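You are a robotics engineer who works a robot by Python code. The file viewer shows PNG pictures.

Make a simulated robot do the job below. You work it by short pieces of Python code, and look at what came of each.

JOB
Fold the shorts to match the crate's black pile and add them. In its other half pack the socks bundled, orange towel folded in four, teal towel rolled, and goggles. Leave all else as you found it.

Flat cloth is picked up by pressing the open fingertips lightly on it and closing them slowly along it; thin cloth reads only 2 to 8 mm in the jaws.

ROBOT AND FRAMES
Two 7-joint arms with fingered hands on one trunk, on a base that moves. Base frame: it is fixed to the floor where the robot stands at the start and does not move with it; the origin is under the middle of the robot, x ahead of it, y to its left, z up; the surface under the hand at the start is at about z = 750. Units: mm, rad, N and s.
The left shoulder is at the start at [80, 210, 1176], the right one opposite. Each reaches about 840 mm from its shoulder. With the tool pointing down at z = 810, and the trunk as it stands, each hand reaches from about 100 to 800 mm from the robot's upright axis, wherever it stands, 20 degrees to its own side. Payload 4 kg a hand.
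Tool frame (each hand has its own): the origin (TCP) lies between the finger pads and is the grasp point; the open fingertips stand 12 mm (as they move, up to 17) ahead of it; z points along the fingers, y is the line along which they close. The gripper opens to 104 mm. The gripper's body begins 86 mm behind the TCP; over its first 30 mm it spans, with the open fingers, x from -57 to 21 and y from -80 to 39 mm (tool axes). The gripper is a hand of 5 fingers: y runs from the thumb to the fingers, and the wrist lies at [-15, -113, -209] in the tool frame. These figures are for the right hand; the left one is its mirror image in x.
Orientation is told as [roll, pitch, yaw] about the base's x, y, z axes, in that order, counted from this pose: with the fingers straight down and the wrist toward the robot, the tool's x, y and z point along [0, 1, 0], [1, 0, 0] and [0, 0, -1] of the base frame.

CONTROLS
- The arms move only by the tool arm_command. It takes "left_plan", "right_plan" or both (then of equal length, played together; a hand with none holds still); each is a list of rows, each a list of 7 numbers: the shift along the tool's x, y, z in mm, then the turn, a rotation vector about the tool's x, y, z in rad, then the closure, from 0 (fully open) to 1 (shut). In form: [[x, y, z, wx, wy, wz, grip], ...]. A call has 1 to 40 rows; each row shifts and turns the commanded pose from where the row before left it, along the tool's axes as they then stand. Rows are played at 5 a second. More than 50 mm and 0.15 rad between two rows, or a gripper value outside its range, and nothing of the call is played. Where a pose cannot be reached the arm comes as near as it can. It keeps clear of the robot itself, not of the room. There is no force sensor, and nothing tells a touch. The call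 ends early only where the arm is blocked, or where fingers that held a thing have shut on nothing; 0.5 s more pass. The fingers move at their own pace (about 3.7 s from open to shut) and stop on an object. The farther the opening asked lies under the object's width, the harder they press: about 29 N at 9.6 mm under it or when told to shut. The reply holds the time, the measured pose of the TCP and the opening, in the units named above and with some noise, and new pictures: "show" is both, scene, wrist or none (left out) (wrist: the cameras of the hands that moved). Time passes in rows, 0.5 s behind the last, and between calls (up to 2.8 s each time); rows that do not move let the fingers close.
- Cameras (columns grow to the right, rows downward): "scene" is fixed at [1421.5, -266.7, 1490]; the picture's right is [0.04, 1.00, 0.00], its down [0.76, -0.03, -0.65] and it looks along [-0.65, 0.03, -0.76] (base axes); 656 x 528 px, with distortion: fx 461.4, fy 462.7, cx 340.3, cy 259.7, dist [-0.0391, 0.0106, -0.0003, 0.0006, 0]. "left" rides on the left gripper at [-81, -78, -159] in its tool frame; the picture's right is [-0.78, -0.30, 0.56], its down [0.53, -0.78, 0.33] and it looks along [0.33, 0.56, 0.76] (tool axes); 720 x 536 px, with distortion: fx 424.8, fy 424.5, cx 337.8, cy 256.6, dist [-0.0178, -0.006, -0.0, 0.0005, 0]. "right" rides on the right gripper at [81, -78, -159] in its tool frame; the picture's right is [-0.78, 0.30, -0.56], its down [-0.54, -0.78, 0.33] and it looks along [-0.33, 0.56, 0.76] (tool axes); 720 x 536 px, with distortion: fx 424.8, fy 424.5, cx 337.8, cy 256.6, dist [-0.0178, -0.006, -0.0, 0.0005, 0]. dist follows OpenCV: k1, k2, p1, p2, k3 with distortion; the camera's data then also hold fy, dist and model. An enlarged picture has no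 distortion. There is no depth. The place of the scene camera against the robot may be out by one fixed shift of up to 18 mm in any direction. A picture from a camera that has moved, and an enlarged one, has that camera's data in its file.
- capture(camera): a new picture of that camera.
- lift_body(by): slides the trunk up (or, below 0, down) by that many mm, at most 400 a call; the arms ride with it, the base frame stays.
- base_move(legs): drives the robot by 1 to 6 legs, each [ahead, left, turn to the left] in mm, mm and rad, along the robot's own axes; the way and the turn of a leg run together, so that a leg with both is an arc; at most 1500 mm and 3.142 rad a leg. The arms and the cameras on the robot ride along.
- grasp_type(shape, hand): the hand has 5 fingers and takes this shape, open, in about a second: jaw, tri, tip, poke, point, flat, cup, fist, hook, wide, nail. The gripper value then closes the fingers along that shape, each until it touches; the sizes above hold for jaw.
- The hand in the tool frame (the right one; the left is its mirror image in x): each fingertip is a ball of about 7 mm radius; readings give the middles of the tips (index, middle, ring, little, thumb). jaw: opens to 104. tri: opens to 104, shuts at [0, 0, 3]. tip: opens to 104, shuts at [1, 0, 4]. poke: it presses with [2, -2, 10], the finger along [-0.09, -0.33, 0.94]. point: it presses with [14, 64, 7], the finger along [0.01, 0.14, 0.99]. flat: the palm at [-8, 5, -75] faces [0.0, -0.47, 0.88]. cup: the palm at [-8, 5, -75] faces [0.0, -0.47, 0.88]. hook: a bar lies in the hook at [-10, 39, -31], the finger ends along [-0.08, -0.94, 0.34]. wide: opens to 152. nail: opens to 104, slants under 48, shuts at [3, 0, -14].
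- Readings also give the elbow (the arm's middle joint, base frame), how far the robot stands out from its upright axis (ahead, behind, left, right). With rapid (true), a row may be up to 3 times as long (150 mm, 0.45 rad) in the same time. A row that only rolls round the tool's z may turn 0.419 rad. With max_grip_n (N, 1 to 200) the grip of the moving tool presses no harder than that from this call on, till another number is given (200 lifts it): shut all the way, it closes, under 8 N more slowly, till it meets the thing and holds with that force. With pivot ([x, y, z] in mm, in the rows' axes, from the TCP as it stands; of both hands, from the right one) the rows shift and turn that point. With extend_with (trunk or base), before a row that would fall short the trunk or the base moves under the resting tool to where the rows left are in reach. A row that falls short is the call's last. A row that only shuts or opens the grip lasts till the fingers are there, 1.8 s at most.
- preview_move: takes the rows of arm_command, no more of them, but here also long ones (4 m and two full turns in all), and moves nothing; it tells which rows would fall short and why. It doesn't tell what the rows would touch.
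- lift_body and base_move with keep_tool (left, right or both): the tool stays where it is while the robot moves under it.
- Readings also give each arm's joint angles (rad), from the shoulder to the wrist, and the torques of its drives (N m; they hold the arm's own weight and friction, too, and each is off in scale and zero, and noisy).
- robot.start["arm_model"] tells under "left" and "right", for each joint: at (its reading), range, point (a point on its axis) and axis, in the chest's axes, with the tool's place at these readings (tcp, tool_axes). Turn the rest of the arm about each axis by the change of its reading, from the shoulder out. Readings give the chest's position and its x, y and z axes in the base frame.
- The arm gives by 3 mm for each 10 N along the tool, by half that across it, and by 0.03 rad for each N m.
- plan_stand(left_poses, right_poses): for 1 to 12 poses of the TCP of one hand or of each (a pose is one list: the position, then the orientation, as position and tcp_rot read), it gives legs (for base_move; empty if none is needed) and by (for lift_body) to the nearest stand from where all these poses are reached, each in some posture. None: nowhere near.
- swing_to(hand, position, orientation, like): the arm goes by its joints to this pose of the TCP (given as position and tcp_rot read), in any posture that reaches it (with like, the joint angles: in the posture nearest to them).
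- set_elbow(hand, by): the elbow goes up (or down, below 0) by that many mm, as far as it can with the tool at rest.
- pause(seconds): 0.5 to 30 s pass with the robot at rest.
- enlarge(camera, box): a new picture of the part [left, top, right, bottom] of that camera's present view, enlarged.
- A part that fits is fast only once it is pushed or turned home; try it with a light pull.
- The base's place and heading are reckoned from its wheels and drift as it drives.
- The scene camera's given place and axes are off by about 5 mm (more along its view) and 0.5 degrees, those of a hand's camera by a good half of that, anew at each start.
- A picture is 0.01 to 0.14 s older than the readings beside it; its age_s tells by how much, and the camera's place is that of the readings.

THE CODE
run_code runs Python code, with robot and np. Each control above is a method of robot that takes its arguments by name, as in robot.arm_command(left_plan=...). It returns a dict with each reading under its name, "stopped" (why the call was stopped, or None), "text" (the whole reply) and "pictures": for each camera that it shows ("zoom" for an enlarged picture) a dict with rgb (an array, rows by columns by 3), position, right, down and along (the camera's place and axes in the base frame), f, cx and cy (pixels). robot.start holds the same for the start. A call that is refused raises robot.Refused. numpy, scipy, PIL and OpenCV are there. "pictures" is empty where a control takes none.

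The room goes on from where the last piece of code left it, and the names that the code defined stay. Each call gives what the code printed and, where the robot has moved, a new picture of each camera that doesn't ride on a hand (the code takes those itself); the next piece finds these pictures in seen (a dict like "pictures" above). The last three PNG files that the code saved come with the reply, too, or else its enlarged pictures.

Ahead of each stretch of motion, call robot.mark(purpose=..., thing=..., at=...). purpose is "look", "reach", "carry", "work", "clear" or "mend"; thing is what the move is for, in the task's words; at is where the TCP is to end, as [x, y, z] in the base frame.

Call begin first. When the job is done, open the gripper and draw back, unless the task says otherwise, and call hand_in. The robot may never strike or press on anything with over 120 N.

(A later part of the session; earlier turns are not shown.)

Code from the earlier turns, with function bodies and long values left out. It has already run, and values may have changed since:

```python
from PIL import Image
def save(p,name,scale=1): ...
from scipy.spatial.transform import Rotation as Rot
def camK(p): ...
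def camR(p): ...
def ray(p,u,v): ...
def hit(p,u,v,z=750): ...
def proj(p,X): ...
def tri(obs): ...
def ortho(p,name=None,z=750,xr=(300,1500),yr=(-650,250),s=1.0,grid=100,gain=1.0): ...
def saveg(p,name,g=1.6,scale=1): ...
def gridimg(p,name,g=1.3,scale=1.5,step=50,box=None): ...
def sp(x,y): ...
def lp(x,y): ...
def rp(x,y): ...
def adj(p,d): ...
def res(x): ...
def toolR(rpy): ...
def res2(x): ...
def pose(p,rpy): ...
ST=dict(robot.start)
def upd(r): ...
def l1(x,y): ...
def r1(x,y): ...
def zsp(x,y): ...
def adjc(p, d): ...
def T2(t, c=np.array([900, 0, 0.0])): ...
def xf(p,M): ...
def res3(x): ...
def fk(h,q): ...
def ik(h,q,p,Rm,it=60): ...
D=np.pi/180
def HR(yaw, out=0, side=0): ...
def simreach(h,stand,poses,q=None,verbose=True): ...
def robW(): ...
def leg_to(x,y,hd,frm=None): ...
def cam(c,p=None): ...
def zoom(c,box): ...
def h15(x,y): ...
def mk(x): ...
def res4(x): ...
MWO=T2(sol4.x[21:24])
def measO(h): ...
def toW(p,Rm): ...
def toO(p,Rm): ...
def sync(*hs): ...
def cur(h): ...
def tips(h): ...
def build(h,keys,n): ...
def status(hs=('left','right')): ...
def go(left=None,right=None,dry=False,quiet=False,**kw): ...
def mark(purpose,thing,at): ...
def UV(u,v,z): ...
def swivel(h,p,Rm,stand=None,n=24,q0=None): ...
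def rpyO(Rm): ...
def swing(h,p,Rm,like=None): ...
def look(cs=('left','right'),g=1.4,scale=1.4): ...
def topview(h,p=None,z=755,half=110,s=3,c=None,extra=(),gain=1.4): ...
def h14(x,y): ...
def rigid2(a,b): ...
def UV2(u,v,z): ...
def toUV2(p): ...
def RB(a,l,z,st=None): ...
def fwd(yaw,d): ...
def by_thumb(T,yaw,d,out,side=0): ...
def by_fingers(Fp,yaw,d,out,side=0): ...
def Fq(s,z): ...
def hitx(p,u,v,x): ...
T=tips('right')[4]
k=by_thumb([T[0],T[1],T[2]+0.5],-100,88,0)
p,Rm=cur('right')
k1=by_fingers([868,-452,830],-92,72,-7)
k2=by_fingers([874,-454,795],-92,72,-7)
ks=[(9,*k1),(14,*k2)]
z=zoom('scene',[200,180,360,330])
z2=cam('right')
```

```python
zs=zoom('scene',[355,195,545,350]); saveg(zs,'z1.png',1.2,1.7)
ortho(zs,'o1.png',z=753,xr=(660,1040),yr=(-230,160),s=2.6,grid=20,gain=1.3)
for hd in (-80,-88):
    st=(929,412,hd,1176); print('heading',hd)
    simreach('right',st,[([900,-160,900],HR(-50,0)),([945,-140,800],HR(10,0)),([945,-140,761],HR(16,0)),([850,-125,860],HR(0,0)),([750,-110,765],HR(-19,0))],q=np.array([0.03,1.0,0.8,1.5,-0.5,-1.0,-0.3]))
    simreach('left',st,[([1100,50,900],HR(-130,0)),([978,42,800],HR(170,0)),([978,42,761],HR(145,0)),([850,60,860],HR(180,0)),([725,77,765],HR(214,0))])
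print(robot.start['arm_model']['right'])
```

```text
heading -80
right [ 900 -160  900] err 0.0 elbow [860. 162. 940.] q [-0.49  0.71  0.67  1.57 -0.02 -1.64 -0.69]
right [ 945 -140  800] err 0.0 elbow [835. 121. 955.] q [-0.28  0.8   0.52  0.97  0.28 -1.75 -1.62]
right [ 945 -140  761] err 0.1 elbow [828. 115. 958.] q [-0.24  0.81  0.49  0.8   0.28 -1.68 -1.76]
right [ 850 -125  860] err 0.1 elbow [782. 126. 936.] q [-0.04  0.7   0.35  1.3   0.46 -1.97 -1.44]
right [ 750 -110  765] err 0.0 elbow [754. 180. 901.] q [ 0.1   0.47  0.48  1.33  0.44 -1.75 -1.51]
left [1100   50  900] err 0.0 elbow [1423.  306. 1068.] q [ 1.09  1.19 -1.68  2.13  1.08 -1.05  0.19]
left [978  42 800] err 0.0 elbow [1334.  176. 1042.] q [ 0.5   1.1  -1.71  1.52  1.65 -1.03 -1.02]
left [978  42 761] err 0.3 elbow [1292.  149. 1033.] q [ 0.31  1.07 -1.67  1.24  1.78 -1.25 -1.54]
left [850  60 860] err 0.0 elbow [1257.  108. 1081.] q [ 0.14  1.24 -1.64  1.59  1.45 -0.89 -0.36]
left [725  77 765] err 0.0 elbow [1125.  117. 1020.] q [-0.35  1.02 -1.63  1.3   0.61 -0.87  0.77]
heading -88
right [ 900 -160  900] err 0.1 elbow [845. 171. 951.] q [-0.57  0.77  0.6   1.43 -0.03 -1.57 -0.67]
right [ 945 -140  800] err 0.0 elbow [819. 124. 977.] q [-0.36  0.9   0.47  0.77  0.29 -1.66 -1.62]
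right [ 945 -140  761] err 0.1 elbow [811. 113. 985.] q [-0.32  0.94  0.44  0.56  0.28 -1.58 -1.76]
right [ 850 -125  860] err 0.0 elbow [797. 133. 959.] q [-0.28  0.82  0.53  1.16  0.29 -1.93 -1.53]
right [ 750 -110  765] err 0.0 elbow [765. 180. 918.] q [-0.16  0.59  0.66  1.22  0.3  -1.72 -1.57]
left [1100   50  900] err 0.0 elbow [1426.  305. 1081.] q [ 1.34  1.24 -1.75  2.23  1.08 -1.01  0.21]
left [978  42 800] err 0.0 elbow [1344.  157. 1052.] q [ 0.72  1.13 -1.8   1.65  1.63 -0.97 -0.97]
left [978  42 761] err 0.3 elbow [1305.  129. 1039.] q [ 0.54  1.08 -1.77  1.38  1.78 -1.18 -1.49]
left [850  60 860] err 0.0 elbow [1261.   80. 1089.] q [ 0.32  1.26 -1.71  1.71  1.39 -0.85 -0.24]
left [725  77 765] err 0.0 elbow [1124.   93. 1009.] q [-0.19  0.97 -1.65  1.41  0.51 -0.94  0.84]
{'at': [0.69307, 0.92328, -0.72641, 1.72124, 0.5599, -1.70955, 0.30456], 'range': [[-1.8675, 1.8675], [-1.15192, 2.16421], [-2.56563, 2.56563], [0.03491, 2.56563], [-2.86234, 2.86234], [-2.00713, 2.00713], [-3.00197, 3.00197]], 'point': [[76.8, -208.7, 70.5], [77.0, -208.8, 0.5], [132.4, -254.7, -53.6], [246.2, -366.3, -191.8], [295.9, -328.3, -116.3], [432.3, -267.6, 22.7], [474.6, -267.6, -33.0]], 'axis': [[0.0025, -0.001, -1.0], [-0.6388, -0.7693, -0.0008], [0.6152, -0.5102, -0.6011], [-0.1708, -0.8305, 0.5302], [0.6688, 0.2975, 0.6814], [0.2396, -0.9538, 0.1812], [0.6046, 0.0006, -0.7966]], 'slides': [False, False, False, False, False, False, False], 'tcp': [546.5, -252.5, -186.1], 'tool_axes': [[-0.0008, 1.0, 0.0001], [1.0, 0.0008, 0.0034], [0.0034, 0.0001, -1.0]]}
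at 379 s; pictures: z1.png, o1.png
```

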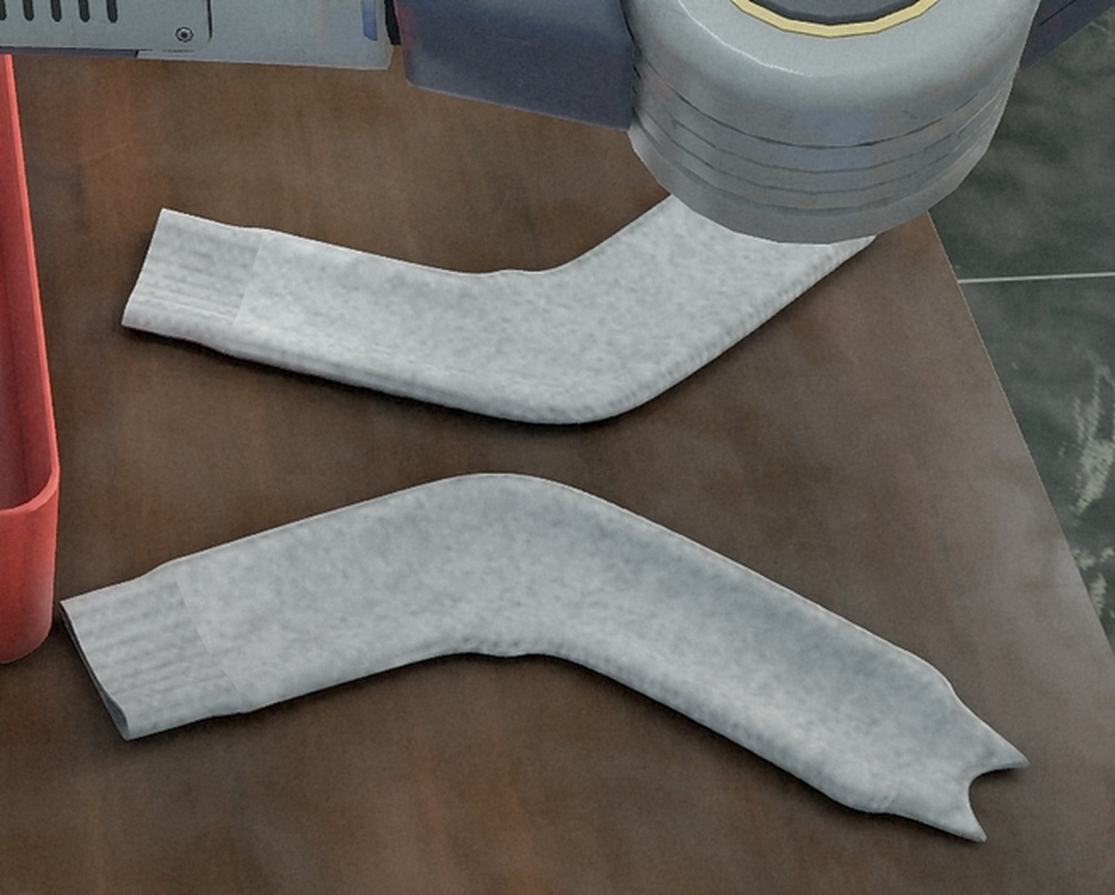

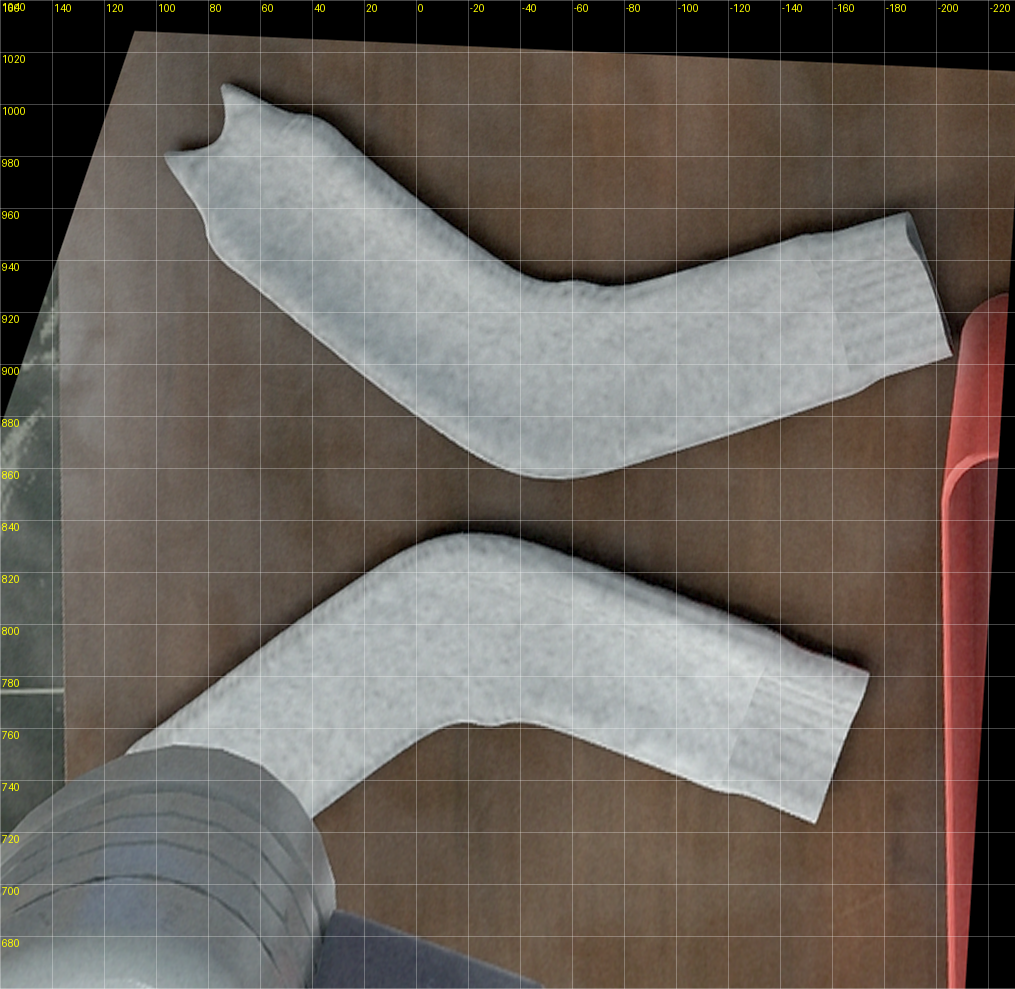

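```python
p,Rm=cur('right')
mark('reach','socks',[925,-160,890])
ks=[(4,p+[0,6,55],None,None),(8,[890,-320,905],HR(-75,-4),0.6),(16,[925,-160,890],HR(-25,-12),0.72)]
go(right=ks,dry=True)
r=go(right=ks)
r=upd(robot.base_move(legs=[leg_to(929,412,-80)],keep_tool='right')); print(r['stopped']); sync(); status(); print(robW())
z=zoom('scene',[200,180,360,330]); saveg(z,'z1.png',1.8,1.7)
P=look(['right','left'])
```

```text
right max step 32.4 rot 0.110
every row is in reach
right fingertips at the last pose, as now bent (base frame): [[986.0, -160.0, 878.0], [980.0, -176.0, 878.0], [974.0, -192.0, 881.0], [973.0, -208.0, 893.0], [918.0, -138.0, 894.0]]
right model: max err 0.0 lowest elbow [1070.   57. 1053.] last elbow [1070.   57. 1053.] q [-0.06  1.16  1.42  1.71 -0.74 -1.88 -1.77]
right at [ 922.7 -158.2  889.5] off [-2.3  1.8 -0.5] rot off [-0.  -0.   0.1] open 28.9 elbow [1075.   54. 1065.] q [-0.06  1.2   1.47  1.73 -0.79 -1.86 -1.82] tq [0.62, 10.04, -5.7, 2.27, 0.35, -0.34, 0.04]
   tips [[5.5, 21.2, 4.3], [-10.9, 21.5, 4.4], [-28.1, 22.4, -0.2], [-43.4, 25.3, -12.1], [-0.3, -22.4, 2.9]] low z [873.9 873.7 878.  889.1 884.3]
t 382.5 chest z 1176.3
None
left at [1226.7   79.6  949.9] off [0. 0. 0.] rot off [0. 0. 0.] open 97.3 elbow [1356.  504. 1001.] q [ 1.87  0.93 -1.93  2.51  0.34 -1.07  0.66] tq [0.6, 3.89, 2.76, 4.26, -0.77, 1.02, -0.04]
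   tips [[-5.4, 57.7, 2.9], [11.4, 58.6, 4.6], [28.3, 59.8, 0.7], [44.1, 57.5, -18.9], [0.0, -58.9, 2.3]] low z [959.8 958.5 962.5 980.1 920.7]
right at [ 930.8 -159.   889.1] off [0. 0. 0.] rot off [0. 0. 0.] open 28.8 elbow [ 973.  134. 1085.] q [-0.72  1.28  1.37  1.26 -0.8  -1.61 -1.43] tq [-0.07, 12.35, -5.81, 2.68, 0.49, 0.2, 0.01]
   tips [[5.5, 21.2, 4.3], [-10.9, 21.5, 4.4], [-28.1, 22.4, -0.2], [-43.4, 25.3, -12.1], [-0.4, -22.4, 2.4]] low z [873.4 873.2 877.4 888.4 884.6]
t 388.3 chest z 1175.6
(np.float64(929.0131625113323), np.float64(410.7586061091424), np.float64(-79.27077347410214), np.float64(1175.6))
at 390 s; pictures: scene, z1.png, v_right.png, v_left.png
```

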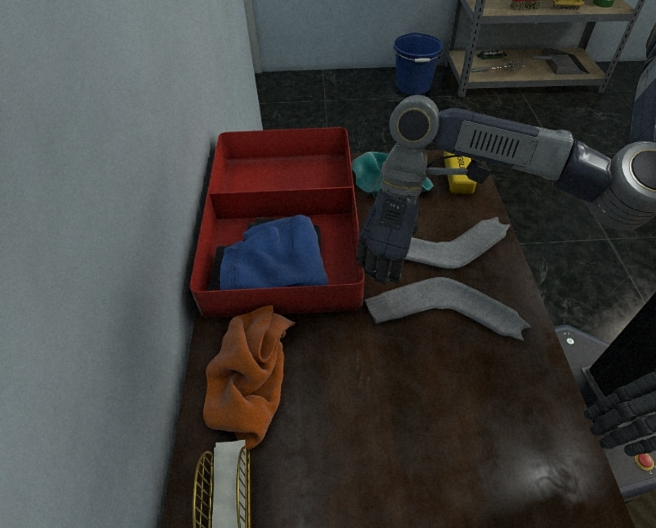

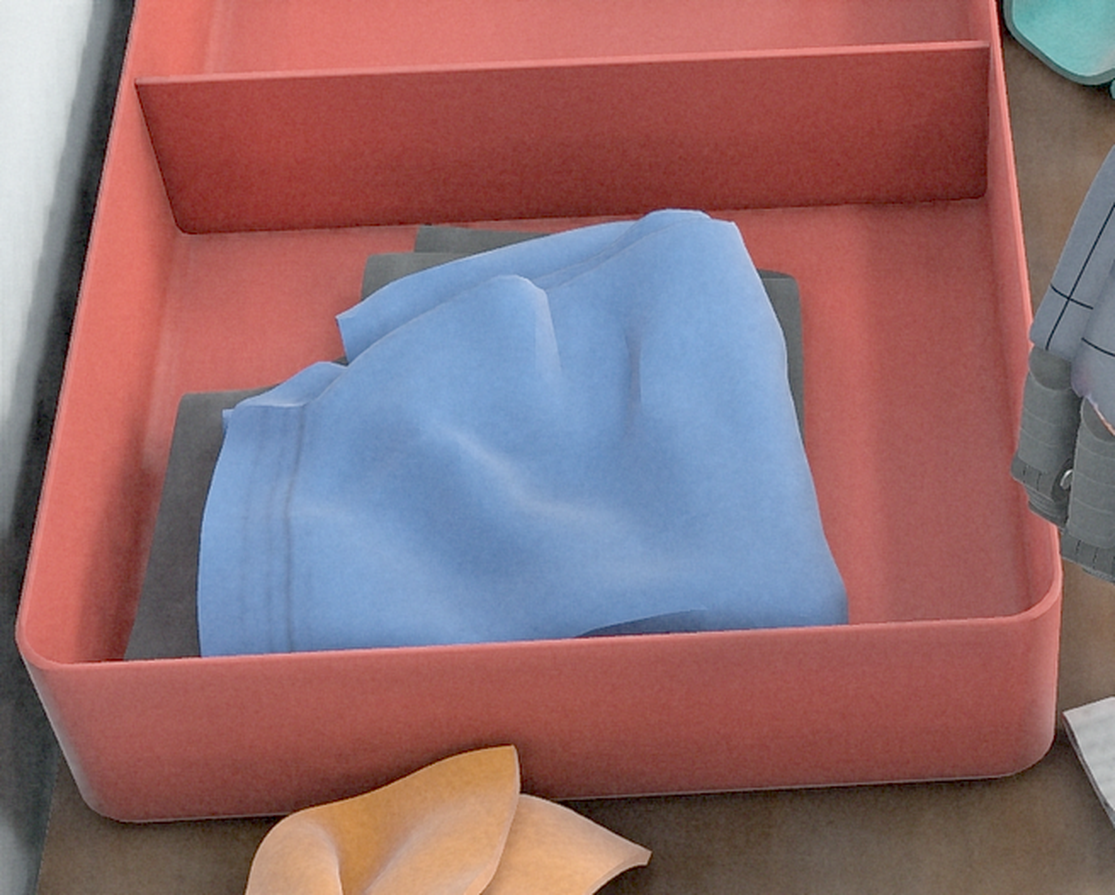

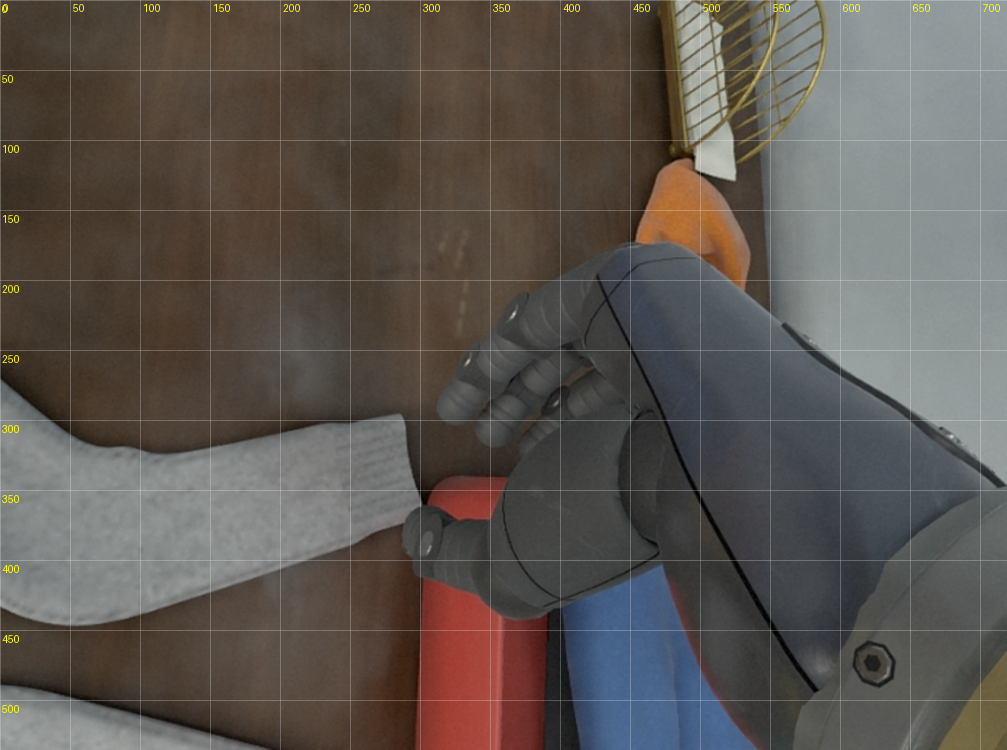

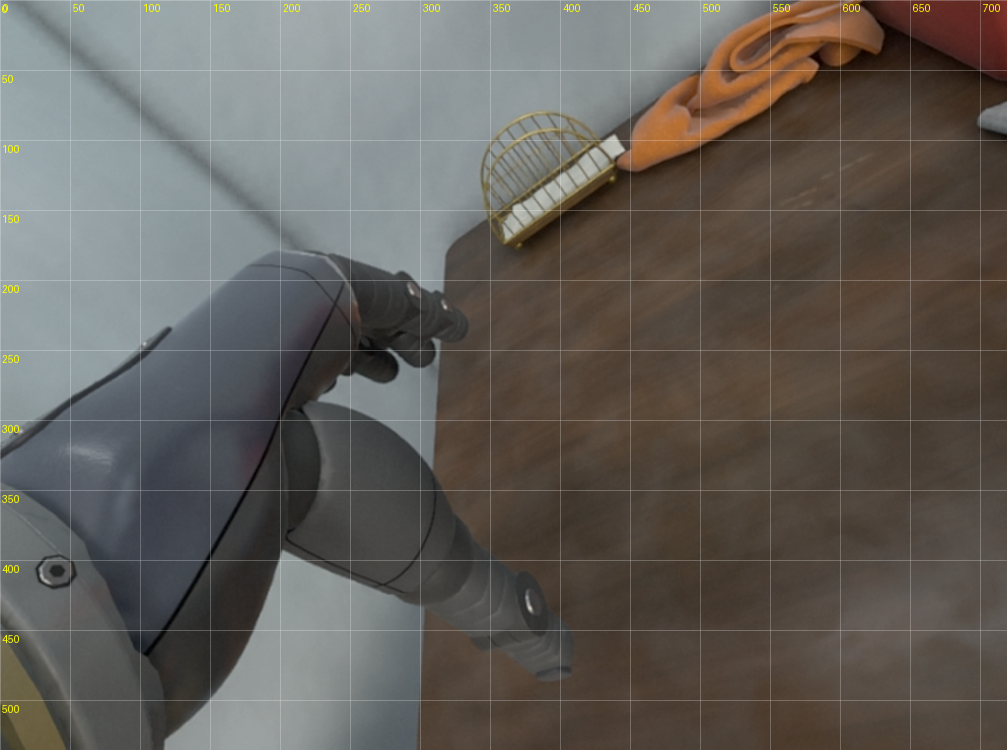

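```python
print(hit(P['right'],402/1.4,414/1.4,755), hit(P['right'],75/1.4,624/1.4,754))
a=ortho(P['right'],z=754,xr=(800,1020),yr=(-230,0),s=3,grid=20,gain=1.3)
zs=zoom('scene',[355,195,545,350])
b=ortho(zs,z=754,xr=(800,1020),yr=(-230,0),s=3,grid=20,gain=1.3)
Image.fromarray(np.hstack([np.array(a),np.array(b)])).save('o1.png')
ortho(zs,'o2.png',z=754,xr=(660,1040),yr=(-230,160),s=2.6,grid=20,gain=1.3)
print(MWO)
```

```text
[ 961.36072106 -189.70411472  755.        ] [859.49514063 -51.55125029 754.        ]
[[  0.99948475   0.03209731   0.         -24.29329135]
 [ -0.03209731   0.99948475  -0.          23.95787572]
 [ -0.           0.           1.           0.        ]
 [  0.           0.           0.           1.        ]]
at 392 s; pictures: o1.png, o2.png
```

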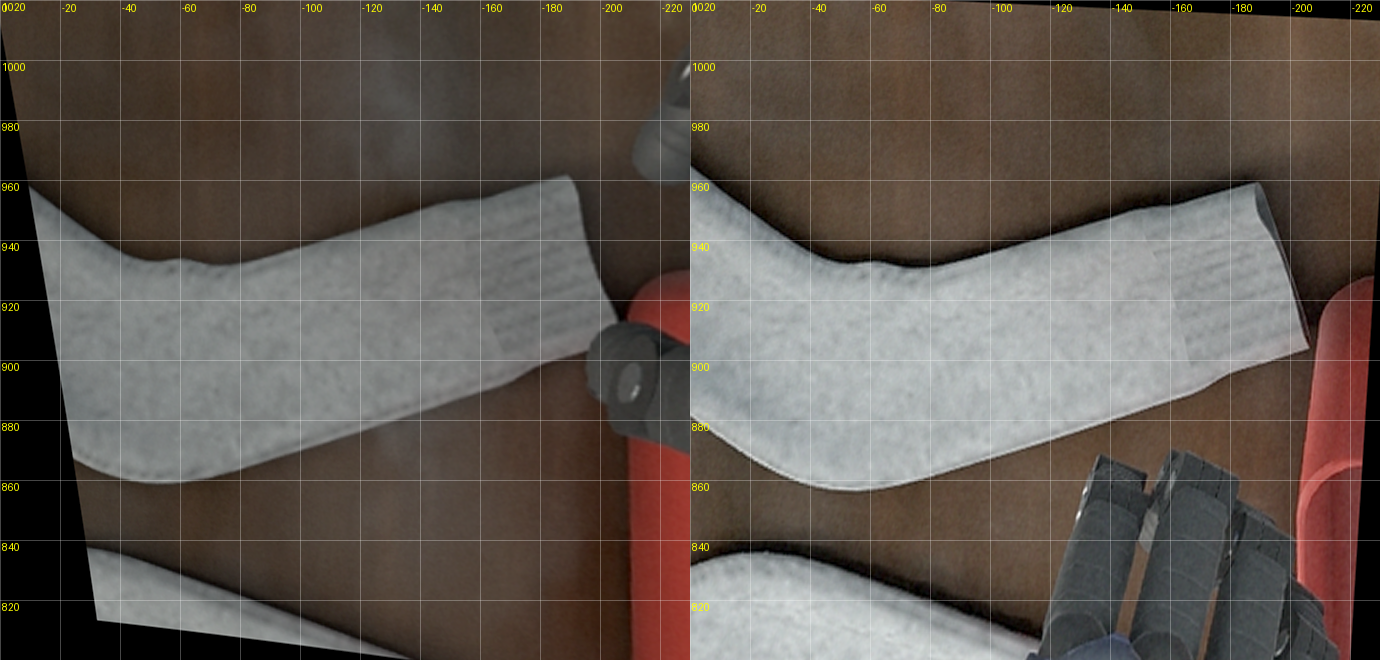

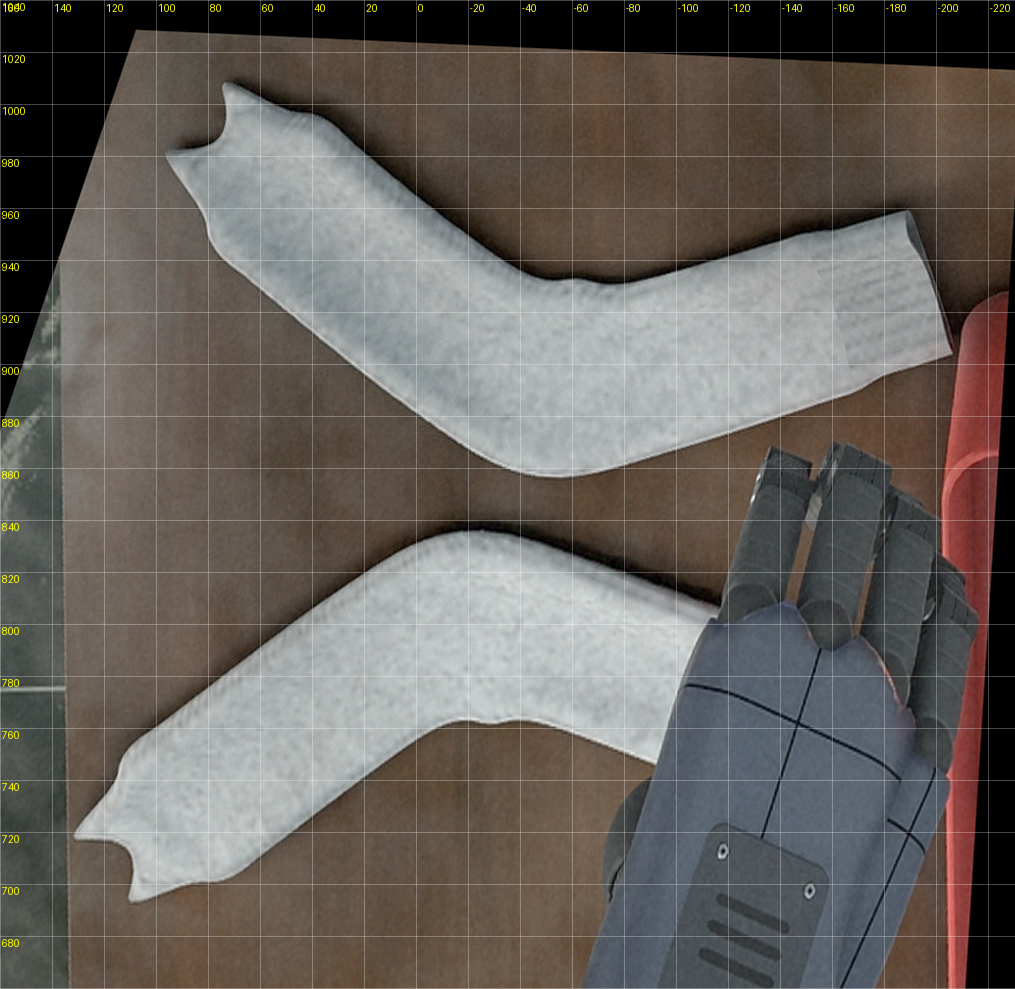

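```python
def u(y): return np.array([np.cos(y*D),np.sin(y*D),0.])
E1=np.array([948,-133,0.]); E2=np.array([985,24,0.])
PinR=E1-30*u(17)+[0,0,758.0]; PinL=E2-30*u(-38.7)+[0,0,758.0]
kR=by_thumb(PinR,14,46,-2); kL=by_fingers(PinL,150,46,2)
print(kR[0],kL[0],kR[2])
mark('reach','socks',kR[0])
kr=[(8,kR[0]+[0,0,95],HR(5,-8),kR[2]),(17,kR[0]+[0,0,25],kR[1],kR[2])]
kl=[(8,[1085,45,880],HR(-150,22),0.4),(17,kL[0]+[0,0,25],kL[1],kL[2])]
print(cur('left'))
go(left=kl,right=kr,dry=True)
```

```text
[ 941.71565273 -136.18500825  760.19548406] [981.61443361  31.19448619 761.19487488] 0.6923076923076923
(array([1226.73828785,   79.63181809,  949.9       ]), array([[ 0.99089778,  0.12721456,  0.04402321],
       [ 0.1346033 , -0.93175282, -0.33722195],
       [-0.00188079,  0.34007815, -0.9403953 ]]))
left max step 22.6 rot 0.148
right max step 9.5 rot 0.065
every row is in reach
left fingertips at the last pose, as now bent (base frame): [[956.0, 72.0, 785.0], [947.0, 57.0, 784.0], [939.0, 43.0, 788.0], [934.0, 27.0, 807.0], [1057.0, 11.0, 782.0]]
right fingertips at the last pose, as now bent (base frame): [[988.0, -118.0, 781.0], [994.0, -134.0, 781.0], [998.0, -150.0, 785.0], [1006.0, -164.0, 797.0], [947.0, -136.0, 783.0]]
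left model: max err 0.2 lowest elbow [1371.  501. 1014.] last elbow [1223.   86. 1222.] q [ 0.02  1.67 -2.53  1.26 -0.05  0.83  1.08]
right model: max err 0.2 lowest elbow [ 930.  108. 1040.] last elbow [ 930.  108. 1040.] q [-0.53  1.11  1.45  0.95 -0.58 -1.69 -2.07]
at 392 s; pictures: scene
```

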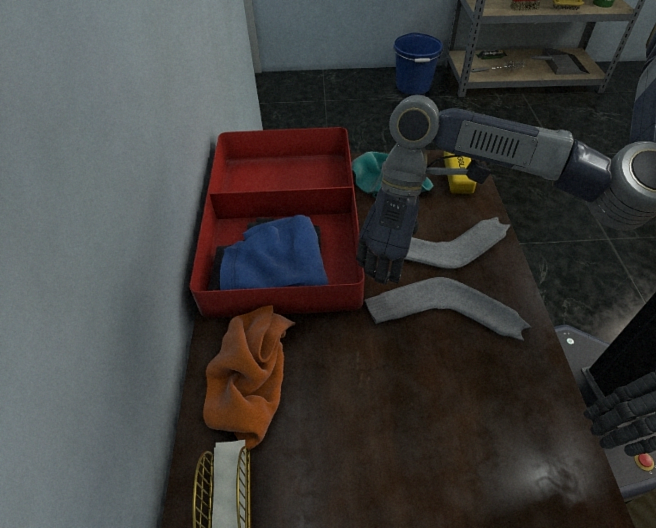

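```python
st=robW()
for q0 in ([0.7,0.9,-0.9,1.2,0.6,-1.3,-0.8],[0.7,1.2,-1.3,1.2,1.0,-1.0,-0.8]):
    print('--')
    simreach('right',st,[(kR[0]+[0,0,70],HR(10,-4)),(kR[0],kR[1]),([850,-125,860],HR(0,0)),([750,-105,768],HR(-19,25))],q=np.array(q0))
print()
simreach('left',st,[([1085,45,880],HR(-150,22)),(kL[0]+[0,0,25],kL[1]),([850,60,860],HR(180,0)),([730,55,768],HR(205,-25))])
print(robot.start['arm_model']['left']['at'],robot.start['arm_model']['left']['range'])
```

```text
--
right [ 942. -136.  830.] err 0.0 elbow [683.  75. 980.] q [ 0.37  0.9  -0.85  1.08  1.17 -1.51 -1.16]
right [ 942. -136.  760.] err 0.2 elbow [693.  85. 967.] q [ 0.33  0.84 -0.85  0.89  1.2  -1.41 -1.39]
right [ 850 -125  860] err 0.0 elbow [632. 119. 958.] q [ 0.66  0.8  -0.8   1.32  1.18 -1.63 -1.11]
right [ 750 -105  768] err 0.0 elbow [645. 232. 897.] q [ 1.05  0.43 -0.63  1.19  1.33 -1.52 -1.57]
--
right [ 942. -136.  830.] err 0.0 elbow [ 643.   51. 1030.] q [ 0.49  1.08 -1.26  1.08  1.51 -1.31 -1.11]
right [ 942. -136.  760.] err 0.2 elbow [ 660.   61. 1006.] q [ 0.43  0.99 -1.26  0.89  1.54 -1.25 -1.36]
right [ 850 -125  860] err 0.0 elbow [ 571.  105. 1015.] q [ 0.83  1.02 -1.24  1.32  1.51 -1.38 -1.05]
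right [ 750 -105  768] err 0.0 elbow [580. 243. 926.] q [ 1.32  0.61 -1.19  1.19  1.66 -1.3  -1.56]

left [1085   45  880] err 0.1 elbow [1402.  236. 1267.] q [ 0.83  1.83 -2.45  1.94  1.01  0.4   0.36]
left [982.  31. 786.] err 0.0 elbow [1223.   86. 1222.] q [ 0.02  1.67 -2.53  1.26 -0.05  0.83  1.08]
left [850  60 860] err 0.0 elbow [1141.  103. 1305.] q [-0.27  1.96 -2.53  1.58  0.22  0.26  1.65]
left [730  55 768] err 17.1 elbow [ 972.  133. 1173.] q [-0.86  1.5  -2.53  0.62 -0.63  0.84  2.97]
[-1.03742, 1.03236, 1.06256, 2.02336, -0.80146, -1.6893, -0.55763] [[-1.8675, 1.8675], [-1.15192, 2.16421], [-2.56563, 2.56563], [0.03491, 2.56563], [-2.86234, 2.86234], [-2.00713, 2.00713], [-3.00197, 3.00197]]
at 392 s; pictures: none, as the robot has not moved
```

```python
def jpath(h,q1,n=8,q0=None):
    x,y,hd,zc=robW(); Rb=Rot.from_euler('z',hd*D).as_matrix(); o=np.array([x,y,zc])
    q0=np.array(ST[h+'_joint angles']) if q0 is None else q0
    for s in np.linspace(0,1,n+1):
        P_,R_,pts,_=fk(h,q0+(np.array(q1)-q0)*s); print(round(s,2),(Rb@P_+o).round(),'z',(Rb@R_[:,2]).round(2),'elbow',(Rb@pts[3]+o).round())
def ikW(h,p,Rm,q0,stand=None):
    x,y,hd,zc=stand or robW(); Rb=Rot.from_euler('z',hd*D).as_matrix(); o=np.array([x,y,zc])
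    q,e,pts=ik(h,np.array(q0,float),Rb.T@(np.array(p)-o),Rb.T@Rm,it=200); return q,e,(Rb@pts[3]+o)
qR,e,el=ikW('right',kR[0]+[0,0,80],HR(10,-4),[0.45,1.0,-1.05,1.1,1.3,-1.4,-1.15]); print(qR,e,el); jpath('right',qR)
qL,e,el=ikW('left',kL[0]+[0,0,80],HR(155,4),[0.5,1.0,-1.3,1.5,1.4,-1.2,-0.9]); print(qL,e,el); jpath('left',qL)
```

```text
[ 0.43800893  0.99458993 -1.04157053  1.09401478  1.33497346 -1.43865948
 -1.11306261] 0.0009231844963541241 [ 660.38943559   61.64142178 1004.84648658]
0.0 [ 932. -157.  892.] z [-0.19  0.08 -0.98] elbow [ 975.  135. 1086.]
0.12 [ 916. -231.  964.] z [-0.16 -0.17 -0.97] elbow [ 945.  105. 1070.]
0.25 [ 913. -274. 1027.] z [-0.14 -0.38 -0.92] elbow [ 909.   80. 1056.]
0.38 [ 925. -292. 1066.] z [-0.11 -0.51 -0.85] elbow [ 869.   60. 1043.]
0.5 [ 945. -290. 1071.] z [-0.08 -0.56 -0.82] elbow [ 826.   47. 1032.]
0.62 [ 964. -274. 1042.] z [-0.05 -0.54 -0.84] elbow [ 783.   41. 1023.]
0.75 [ 972. -244.  985.] z [-0.04 -0.44 -0.9 ] elbow [ 739.   42. 1016.]
0.88 [ 964. -198.  913.] z [-0.05 -0.26 -0.96] elbow [ 698.   49. 1010.]
1.0 [ 942. -136.  840.] z [-0.07 -0.01 -1.  ] elbow [ 660.   62. 1005.]
[ 0.3842659   0.9883512  -1.35555694  1.38595544  1.64604002 -1.44106298
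 -1.29996264] 0.17313973018779016 [1301.49937364  175.76000786 1007.61373386]
0.0 [1227.   82.  952.] z [ 0.04 -0.34 -0.94] elbow [1358.  504. 1001.]
0.12 [1219.   72.  910.] z [ 0.09 -0.2  -0.98] elbow [1379.  465. 1002.]
0.25 [1207.   62.  877.] z [ 0.15 -0.09 -0.99] elbow [1392.  421. 1003.]
0.38 [1189.   52.  853.] z [ 0.19 -0.02 -0.98] elbow [1397.  376. 1003.]
0.5 [1163.   42.  837.] z [ 0.22  0.02 -0.98] elbow [1394.  331. 1004.]
0.62 [1129.   33.  829.] z [ 0.21  0.02 -0.98] elbow [1382.  286. 1005.]
0.75 [1087.   28.  827.] z [ 0.17  0.01 -0.99] elbow [1363.  245. 1006.]
0.88 [1038.   26.  831.] z [ 0.07  0.01 -1.  ] elbow [1335.  208. 1007.]
1.0 [982.  31. 841.] z [-0.06  0.03 -1.  ] elbow [1301.  176. 1008.]
at 392 s; pictures: none, as the robot has not moved
```

```python
mark('reach','socks',kR[0])
swing('right',kR[0]+[0,0,80],HR(10,-4),qR)
mark('reach','socks',kL[0])
swing('left',kL[0]+[0,0,80],HR(155,4),qL)
r=go(left=[(12,kL[0]+[0,0,14],kL[1],kL[2])],right=[(12,kR[0]+[0,0,14],kR[1],kR[2])])
Image.fromarray(np.hstack([topview('right',half=70,s=4),topview('left',half=70,s=4)])).save('o1.png')
P=look(['right','left'])
```

```text
None {}
right at [ 942.  -136.6  839.8] off [ 0.3 -0.5 -0.4] rot off [-0.1 -0.1  0.1] open 28.8 elbow [663.  65. 998.] q [ 0.42  0.97 -0.99  1.11  1.29 -1.46 -1.12] tq [0.53, 11.85, 4.79, 5.48, 0.56, 0.65, -0.01]
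   tips [[5.5, 21.2, 4.3], [-10.9, 21.5, 4.4], [-28.1, 22.4, -0.2], [-43.4, 25.3, -12.1], [-0.4, -22.4, 2.4]] low z [827.1 827.  831.5 843.2 831.9]
t 396.7 chest z 1176.2
None {}
left at [981.5  30.9 841.3] off [-0.1 -0.3  0.1] rot off [ 0.2 -0.1  0. ] open 97.3 elbow [1295.  181.  997.] q [ 0.38  0.95 -1.31  1.4   1.6  -1.48 -1.29] tq [0.47, 8.65, 4.4, 3.58, 0.74, 0.33, -0.04]
   tips [[-5.4, 57.7, 2.9], [11.4, 58.6, 4.6], [28.3, 59.8, 0.7], [44.1, 57.5, -18.9], [0.0, -58.9, 2.3]] low z [835.5 833.8 837.7 857.  827.9]
t 400.6 chest z 1175.2
left at [981.8  30.8 774.7] off [ 0.2 -0.4 -0.5] rot off [ 0.1 -0.2  0. ] open 32.6 elbow [1278.  184.  981.] q [ 0.33  0.88 -1.35  1.26  1.52 -1.44 -1.48] tq [0.63, 8.75, 4.02, 4.19, 0.73, 0.17, -0.08]
   tips [[-6.0, 20.7, 4.2], [11.2, 22.6, 4.3], [26.8, 23.7, -0.3], [42.4, 25.4, -13.1], [0.3, -21.4, 3.2]] low z [764.2 764.1 768.7 781.5 763.8]
right at [ 942.3 -136.2  773.3] off [ 0.5 -0.1 -0.9] rot off [ 0.2 -0.4  0.1] open 30.7 elbow [676.  77. 978.] q [ 0.38  0.89 -0.98  0.94  1.3  -1.38 -1.34] tq [0.23, 11.91, 4.33, 6.6, 0.58, 0.21, 0.02]
   tips [[6.1, 22.7, 4.1], [-11.2, 22.9, 4.5], [-28.4, 23.5, -0.4], [-43.4, 25.3, -12.1], [-0.4, -22.4, 2.4]] low z [761.6 761.1 766.  777.6 764.5]
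t 403.6 chest z 1175.2
at 404 s; pictures: scene, o1.png, v_right.png, v_left.png
```

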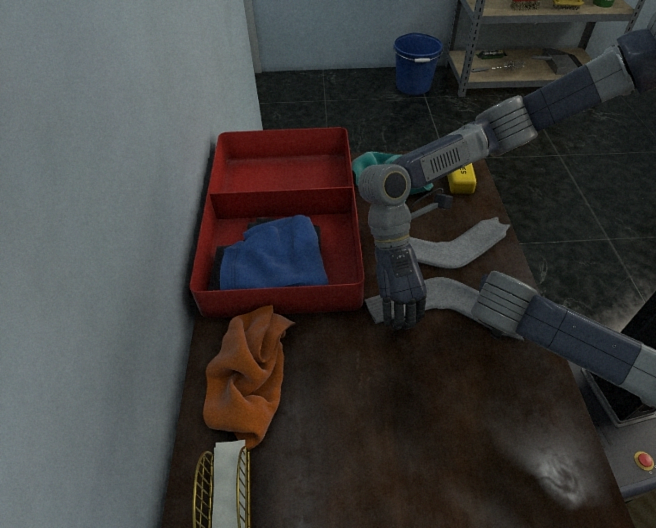

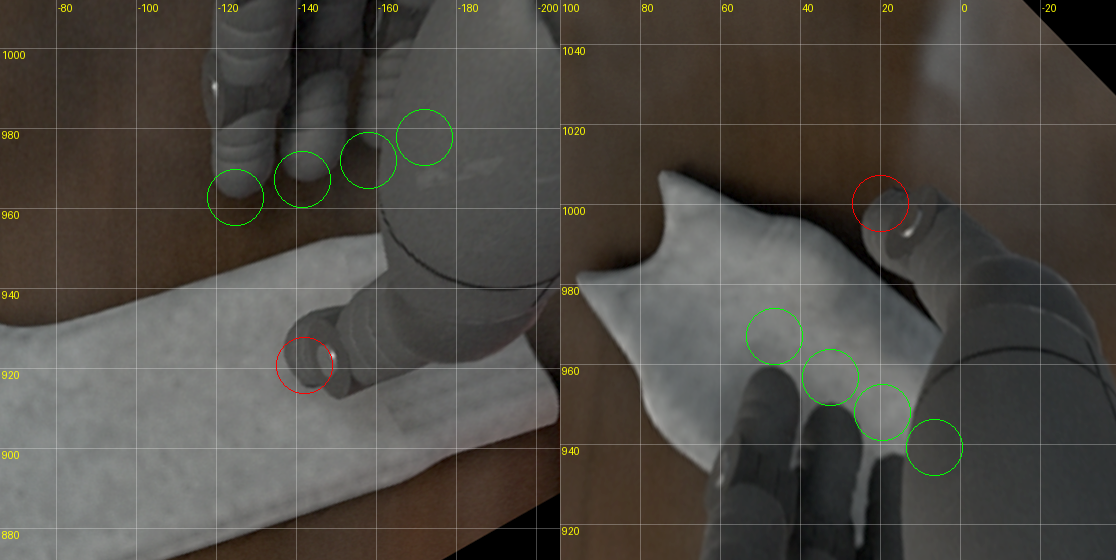

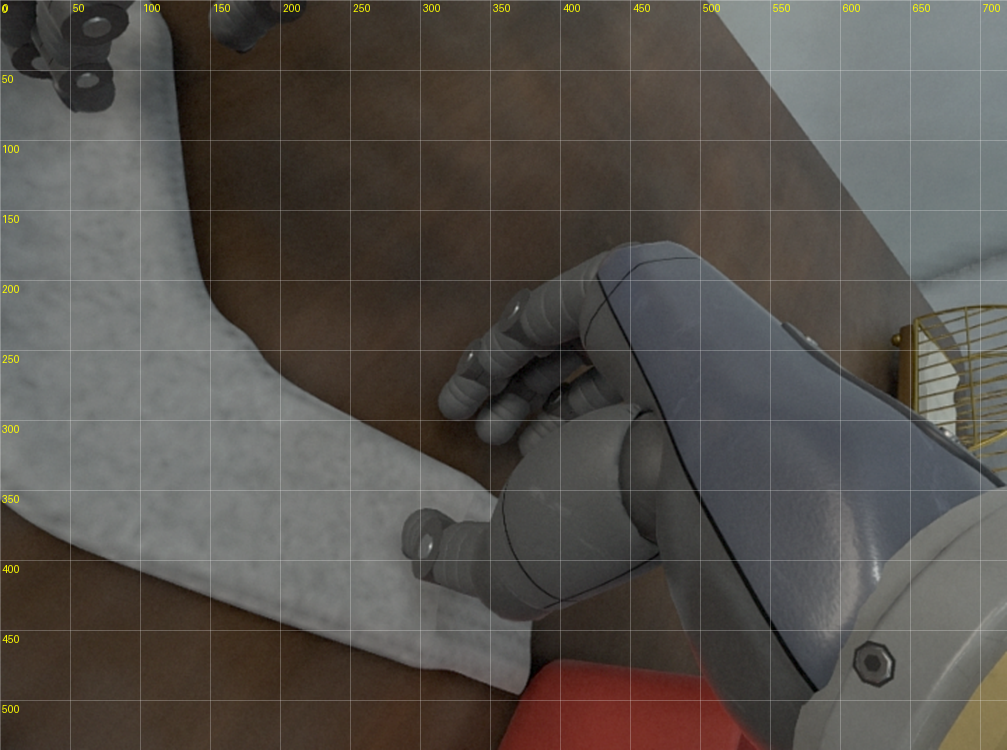

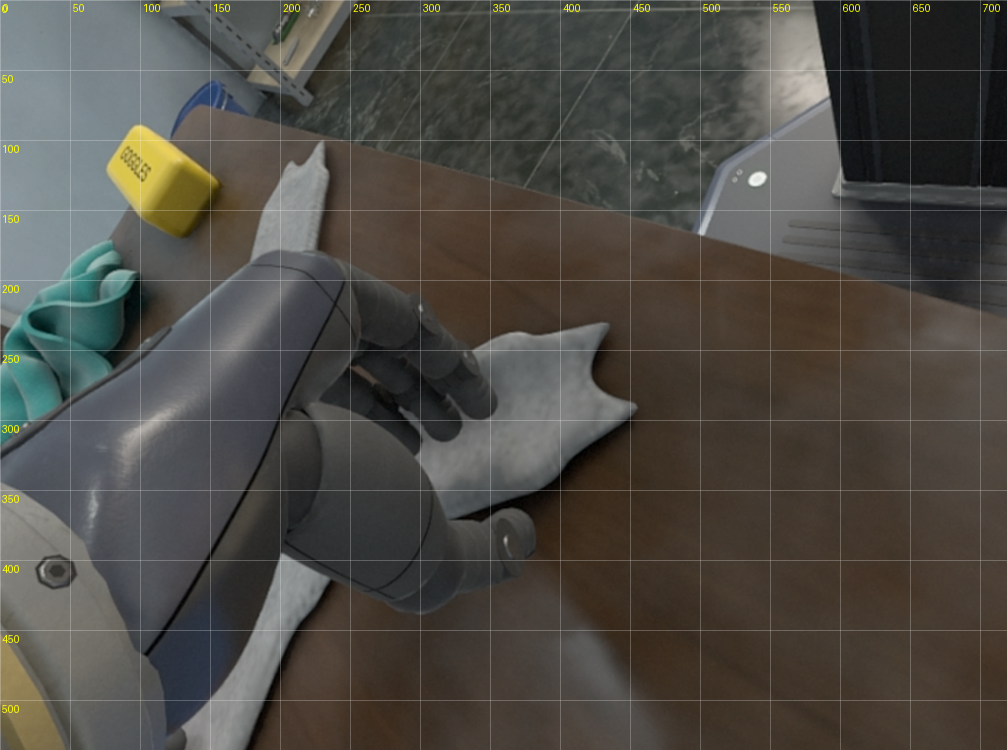

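```python
PinR[2]=758.3; PinL[2]=758.0
kr=[(3,*by_thumb(PinR,14,46,-2)),(6,*by_thumb(PinR,14,33,-2)),(8,*by_thumb(PinR,14,23,3)),(10,*by_thumb(PinR+[0,0,1],14,14,0)),(12,None,None,1)]
kl=[(3,*by_fingers(PinL,150,46,2)),(6,*by_fingers(PinL,150,33,2)),(8,*by_fingers(PinL,150,23,-3)),(10,*by_fingers(PinL+[0,0,1],150,14,0)),(12,None,None,1)]
r=go(left=kl,right=kr,max_grip_n=14)
a=zoom('right',[180,160,480,385]); b=zoom('left',[240,160,540,385]); saveg(a,'z1.png',1.5,1.2); saveg(b,'z2.png',1.5,1.2)
```

```text
left at [967.6  39.2 763.4] off [-0.  -0.   0.4] rot off [0.1 0.1 0.1] open 8.1 elbow [1272.  183.  978.] q [ 0.3   0.87 -1.39  1.28  1.49 -1.39 -1.43] tq [0.54, 8.8, 3.66, 3.81, 0.45, 0.0, -0.01]
   tips [[-6.9, 12.2, 4.1], [10.6, 8.3, 2.7], [26.8, 6.8, -0.4], [42.8, 8.0, -11.8], [-1.9, -1.6, 0.2]] low z [752.3 753.7 756.8 768.2 756.2]
right at [ 926. -140.  762.] off [-0.1  0.  -0.3] rot off [ 0.2 -0.3  0. ] open 10.8 elbow [668.  80. 976.] q [ 0.42  0.88 -0.99  0.9   1.35 -1.38 -1.42] tq [0.15, 11.71, 4.5, 5.9, 0.58, 0.16, 0.01]
   tips [[5.6, 12.4, 2.9], [-10.7, 10.4, 2.7], [-28.2, 9.5, -0.1], [-41.7, 11.1, -12.5], [1.1, -1.1, -1.5]] low z [752.2 752.3 755.1 767.5 756.5]
t 406.5 chest z 1175.2
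at 406 s; pictures: scene, z1.png, z2.png
```

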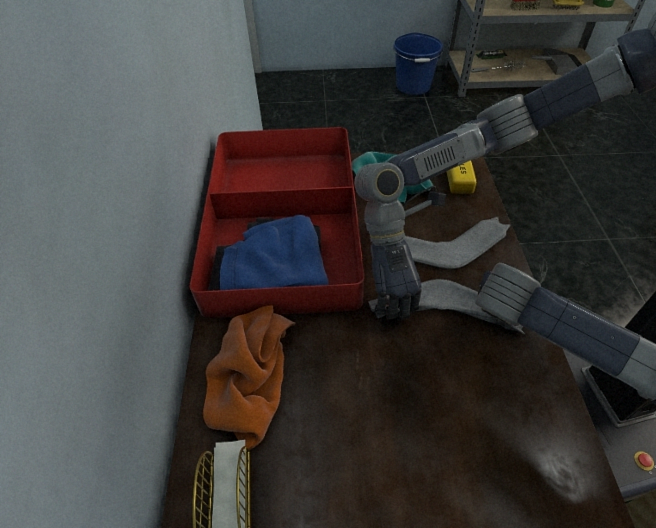

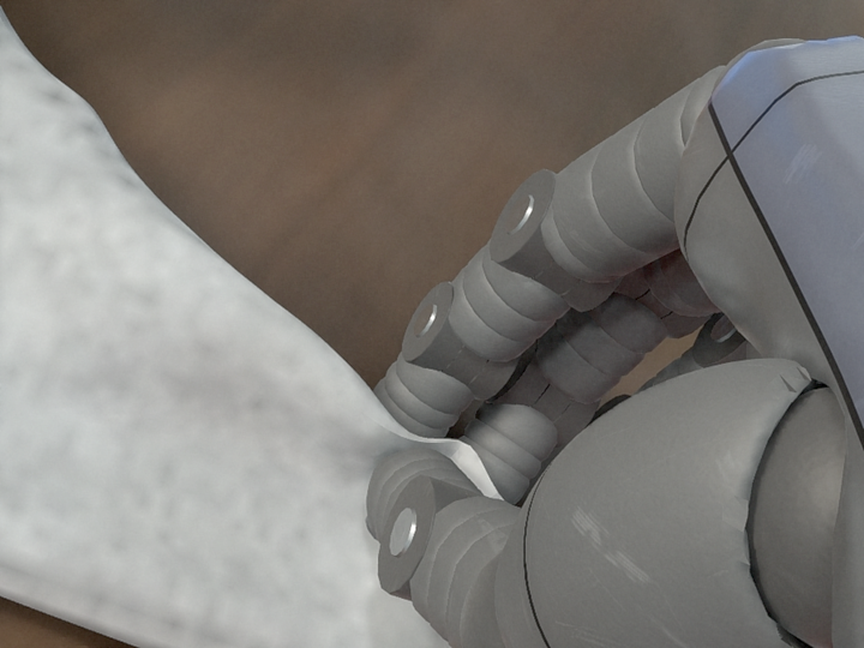

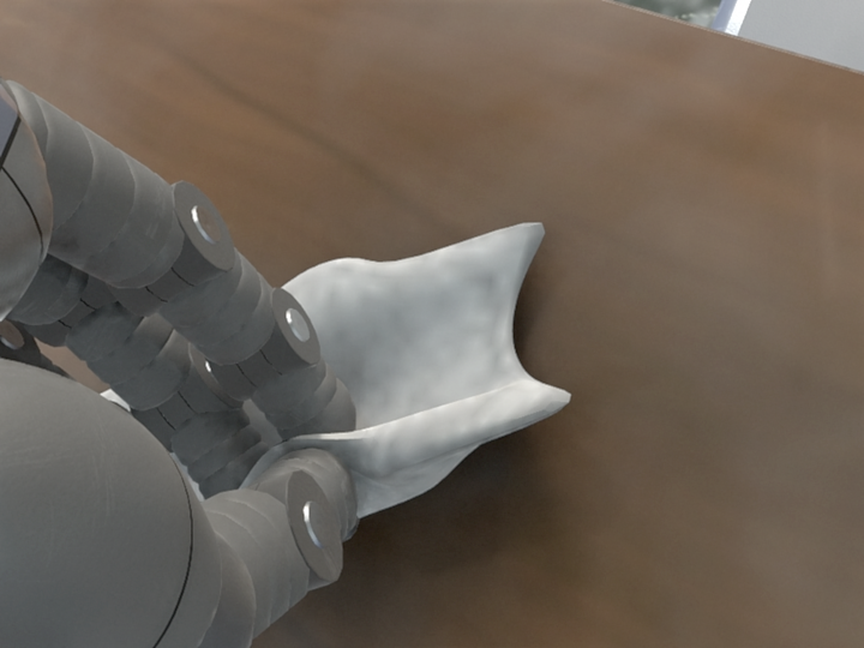

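```python
Bp=np.array([(958,-189),(903,-206),(857,-53),(1007,74),(981,96),(931,-60)],float); Ap=np.array([(724,-154),(781,-174),(836,-22),(694,110),(718,131),(762,-28)],float)
cb,ca=Bp.mean(0),Ap.mean(0); U,S,Vt=np.linalg.svd((Ap-ca).T@(Bp-cb)); Mx=U@Vt; print(Mx,np.linalg.det(Mx),((Bp-cb)@Mx.T+ca-Ap).round(1))
fm=lambda p: np.r_[Mx@(np.array(p[:2])-cb)+ca,0]
gR0=PinR+7*u(14); gL0=PinL+7*u(-30)
gR1=fm(gR0)+[1.5,0,768]; gL1=fm(gL0)+[0,0,768]; print(gR0,gR1,gL0,gL1)
def tcp_from(h,g,Rm): return g-Rm@np.array([0,5.,1.])
def flipkeys(h,g0,g1,y0,y1,o1):
    ks=[]
    for row,s,dz in [(5,0.09,45),(10,0.30,76),(15,0.55,80),(20,0.82,50),(26,1.0,0)]:
        g=g0+(g1-g0)*s; g[2]=762+dz+(6 if s==1 else 0)
        Rm=HR(y0+(y1-y0)*s,o1*np.interp(s,[0,0.1,0.55,1],[0,-0.3,0.5,1]))
        ks.append((row,tcp_from(h,g,Rm),Rm,1))
    return ks
kr=flipkeys('right',gR0,gR1,14,-16,22); kl=flipkeys('left',gL0,gL1,150,207,-22)
go(left=kl,right=kr,dry=True)
```

```text
[[-0.9984406   0.05582452]
 [ 0.05582452  0.9984406 ]] -1.0000000000000004 [[ 2.6 -0.3]
 [-0.4 -0.3]
 [-0.9 -2.1]
 [-1.6  1.1]
 [ 1.6  0.6]
 [-1.2  1. ]]
[ 926.10292741 -140.07769787  758.3       ] [ 762.7011926  -107.19499165  768.        ] [967.64926561  39.25727969 758.        ] [729.7309301  74.1796344 768.       ]
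left max step 15.8 rot 0.060
right max step 12.2 rot 0.043
every row is in reach
left fingertips at the last pose, as now bent (base frame): [[745.0, 77.0, 762.0], [755.0, 63.0, 765.0], [763.0, 50.0, 768.0], [765.0, 32.0, 778.0], [756.0, 79.0, 771.0]]
right fingertips at the last pose, as now bent (base frame): [[799.0, -102.0, 769.0], [793.0, -118.0, 768.0], [787.0, -134.0, 770.0], [781.0, -147.0, 782.0], [785.0, -103.0, 768.0]]
left model: max err 0.3 lowest elbow [1274.  183.  979.] last elbow [1060.  126. 1029.] q [-0.61  1.08 -1.33  0.95  0.97 -1.21  0.26]
right model: max err 0.3 lowest elbow [620. 228. 907.] last elbow [620. 228. 907.] q [ 1.13  0.5  -0.85  1.19  1.4  -1.46 -1.53]
at 406 s; pictures: scene
```

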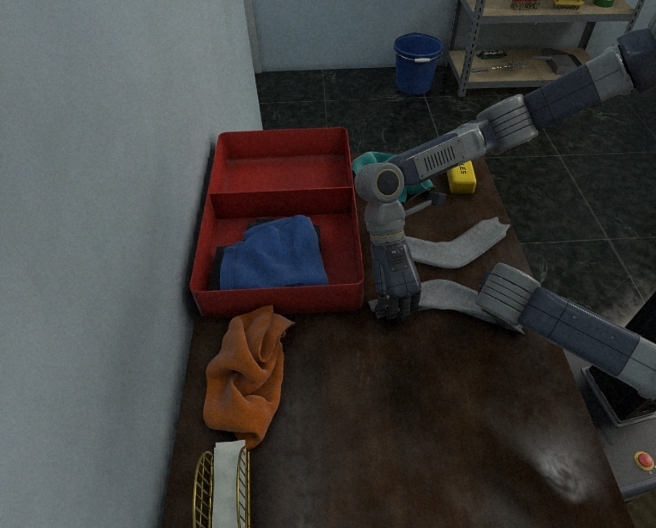

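```python
mark('work','socks',kr[-1][1])
r=go(left=kl[:3],right=kr[:3])
P=look(['right','left'])
```

```text
left at [840.9  57.6 844. ] off [-0.6 -1.   0.1] rot off [-0.2 -0.1  0.1] open 5.4 elbow [1199.  121. 1021.] q [-0.06  1.04 -1.36  1.48  1.14 -1.27 -0.29] tq [0.63, 9.36, 4.76, 4.07, 0.09, 0.72, -0.09]
   tips [[-6.4, 10.7, 4.1], [9.5, 7.7, 2.7], [26.9, 5.3, -0.3], [42.4, 7.0, -11.1], [-1.2, -2.1, -0.3]] low z [830.9 832.9 836.4 846.7 837.7]
right at [ 830.9 -122.1  841.5] off [-0.3 -0.3 -0.5] rot off [-0.1  0.   0.1] open 7.5 elbow [604. 152. 947.] q [ 0.85  0.74 -0.9   1.31  1.37 -1.52 -1.24] tq [0.08, 10.19, 4.34, 6.17, 0.7, 0.42, 0.04]
   tips [[5.7, 11.3, 4.1], [-11.8, 8.7, 3.2], [-27.8, 6.2, 0.0], [-42.0, 8.3, -12.1], [0.8, -1.1, 0.1]] low z [832.6 833.  835.7 848.  834.2]
t 410.1 chest z 1175.9
at 410 s; pictures: scene, v_right.png, v_left.png
```

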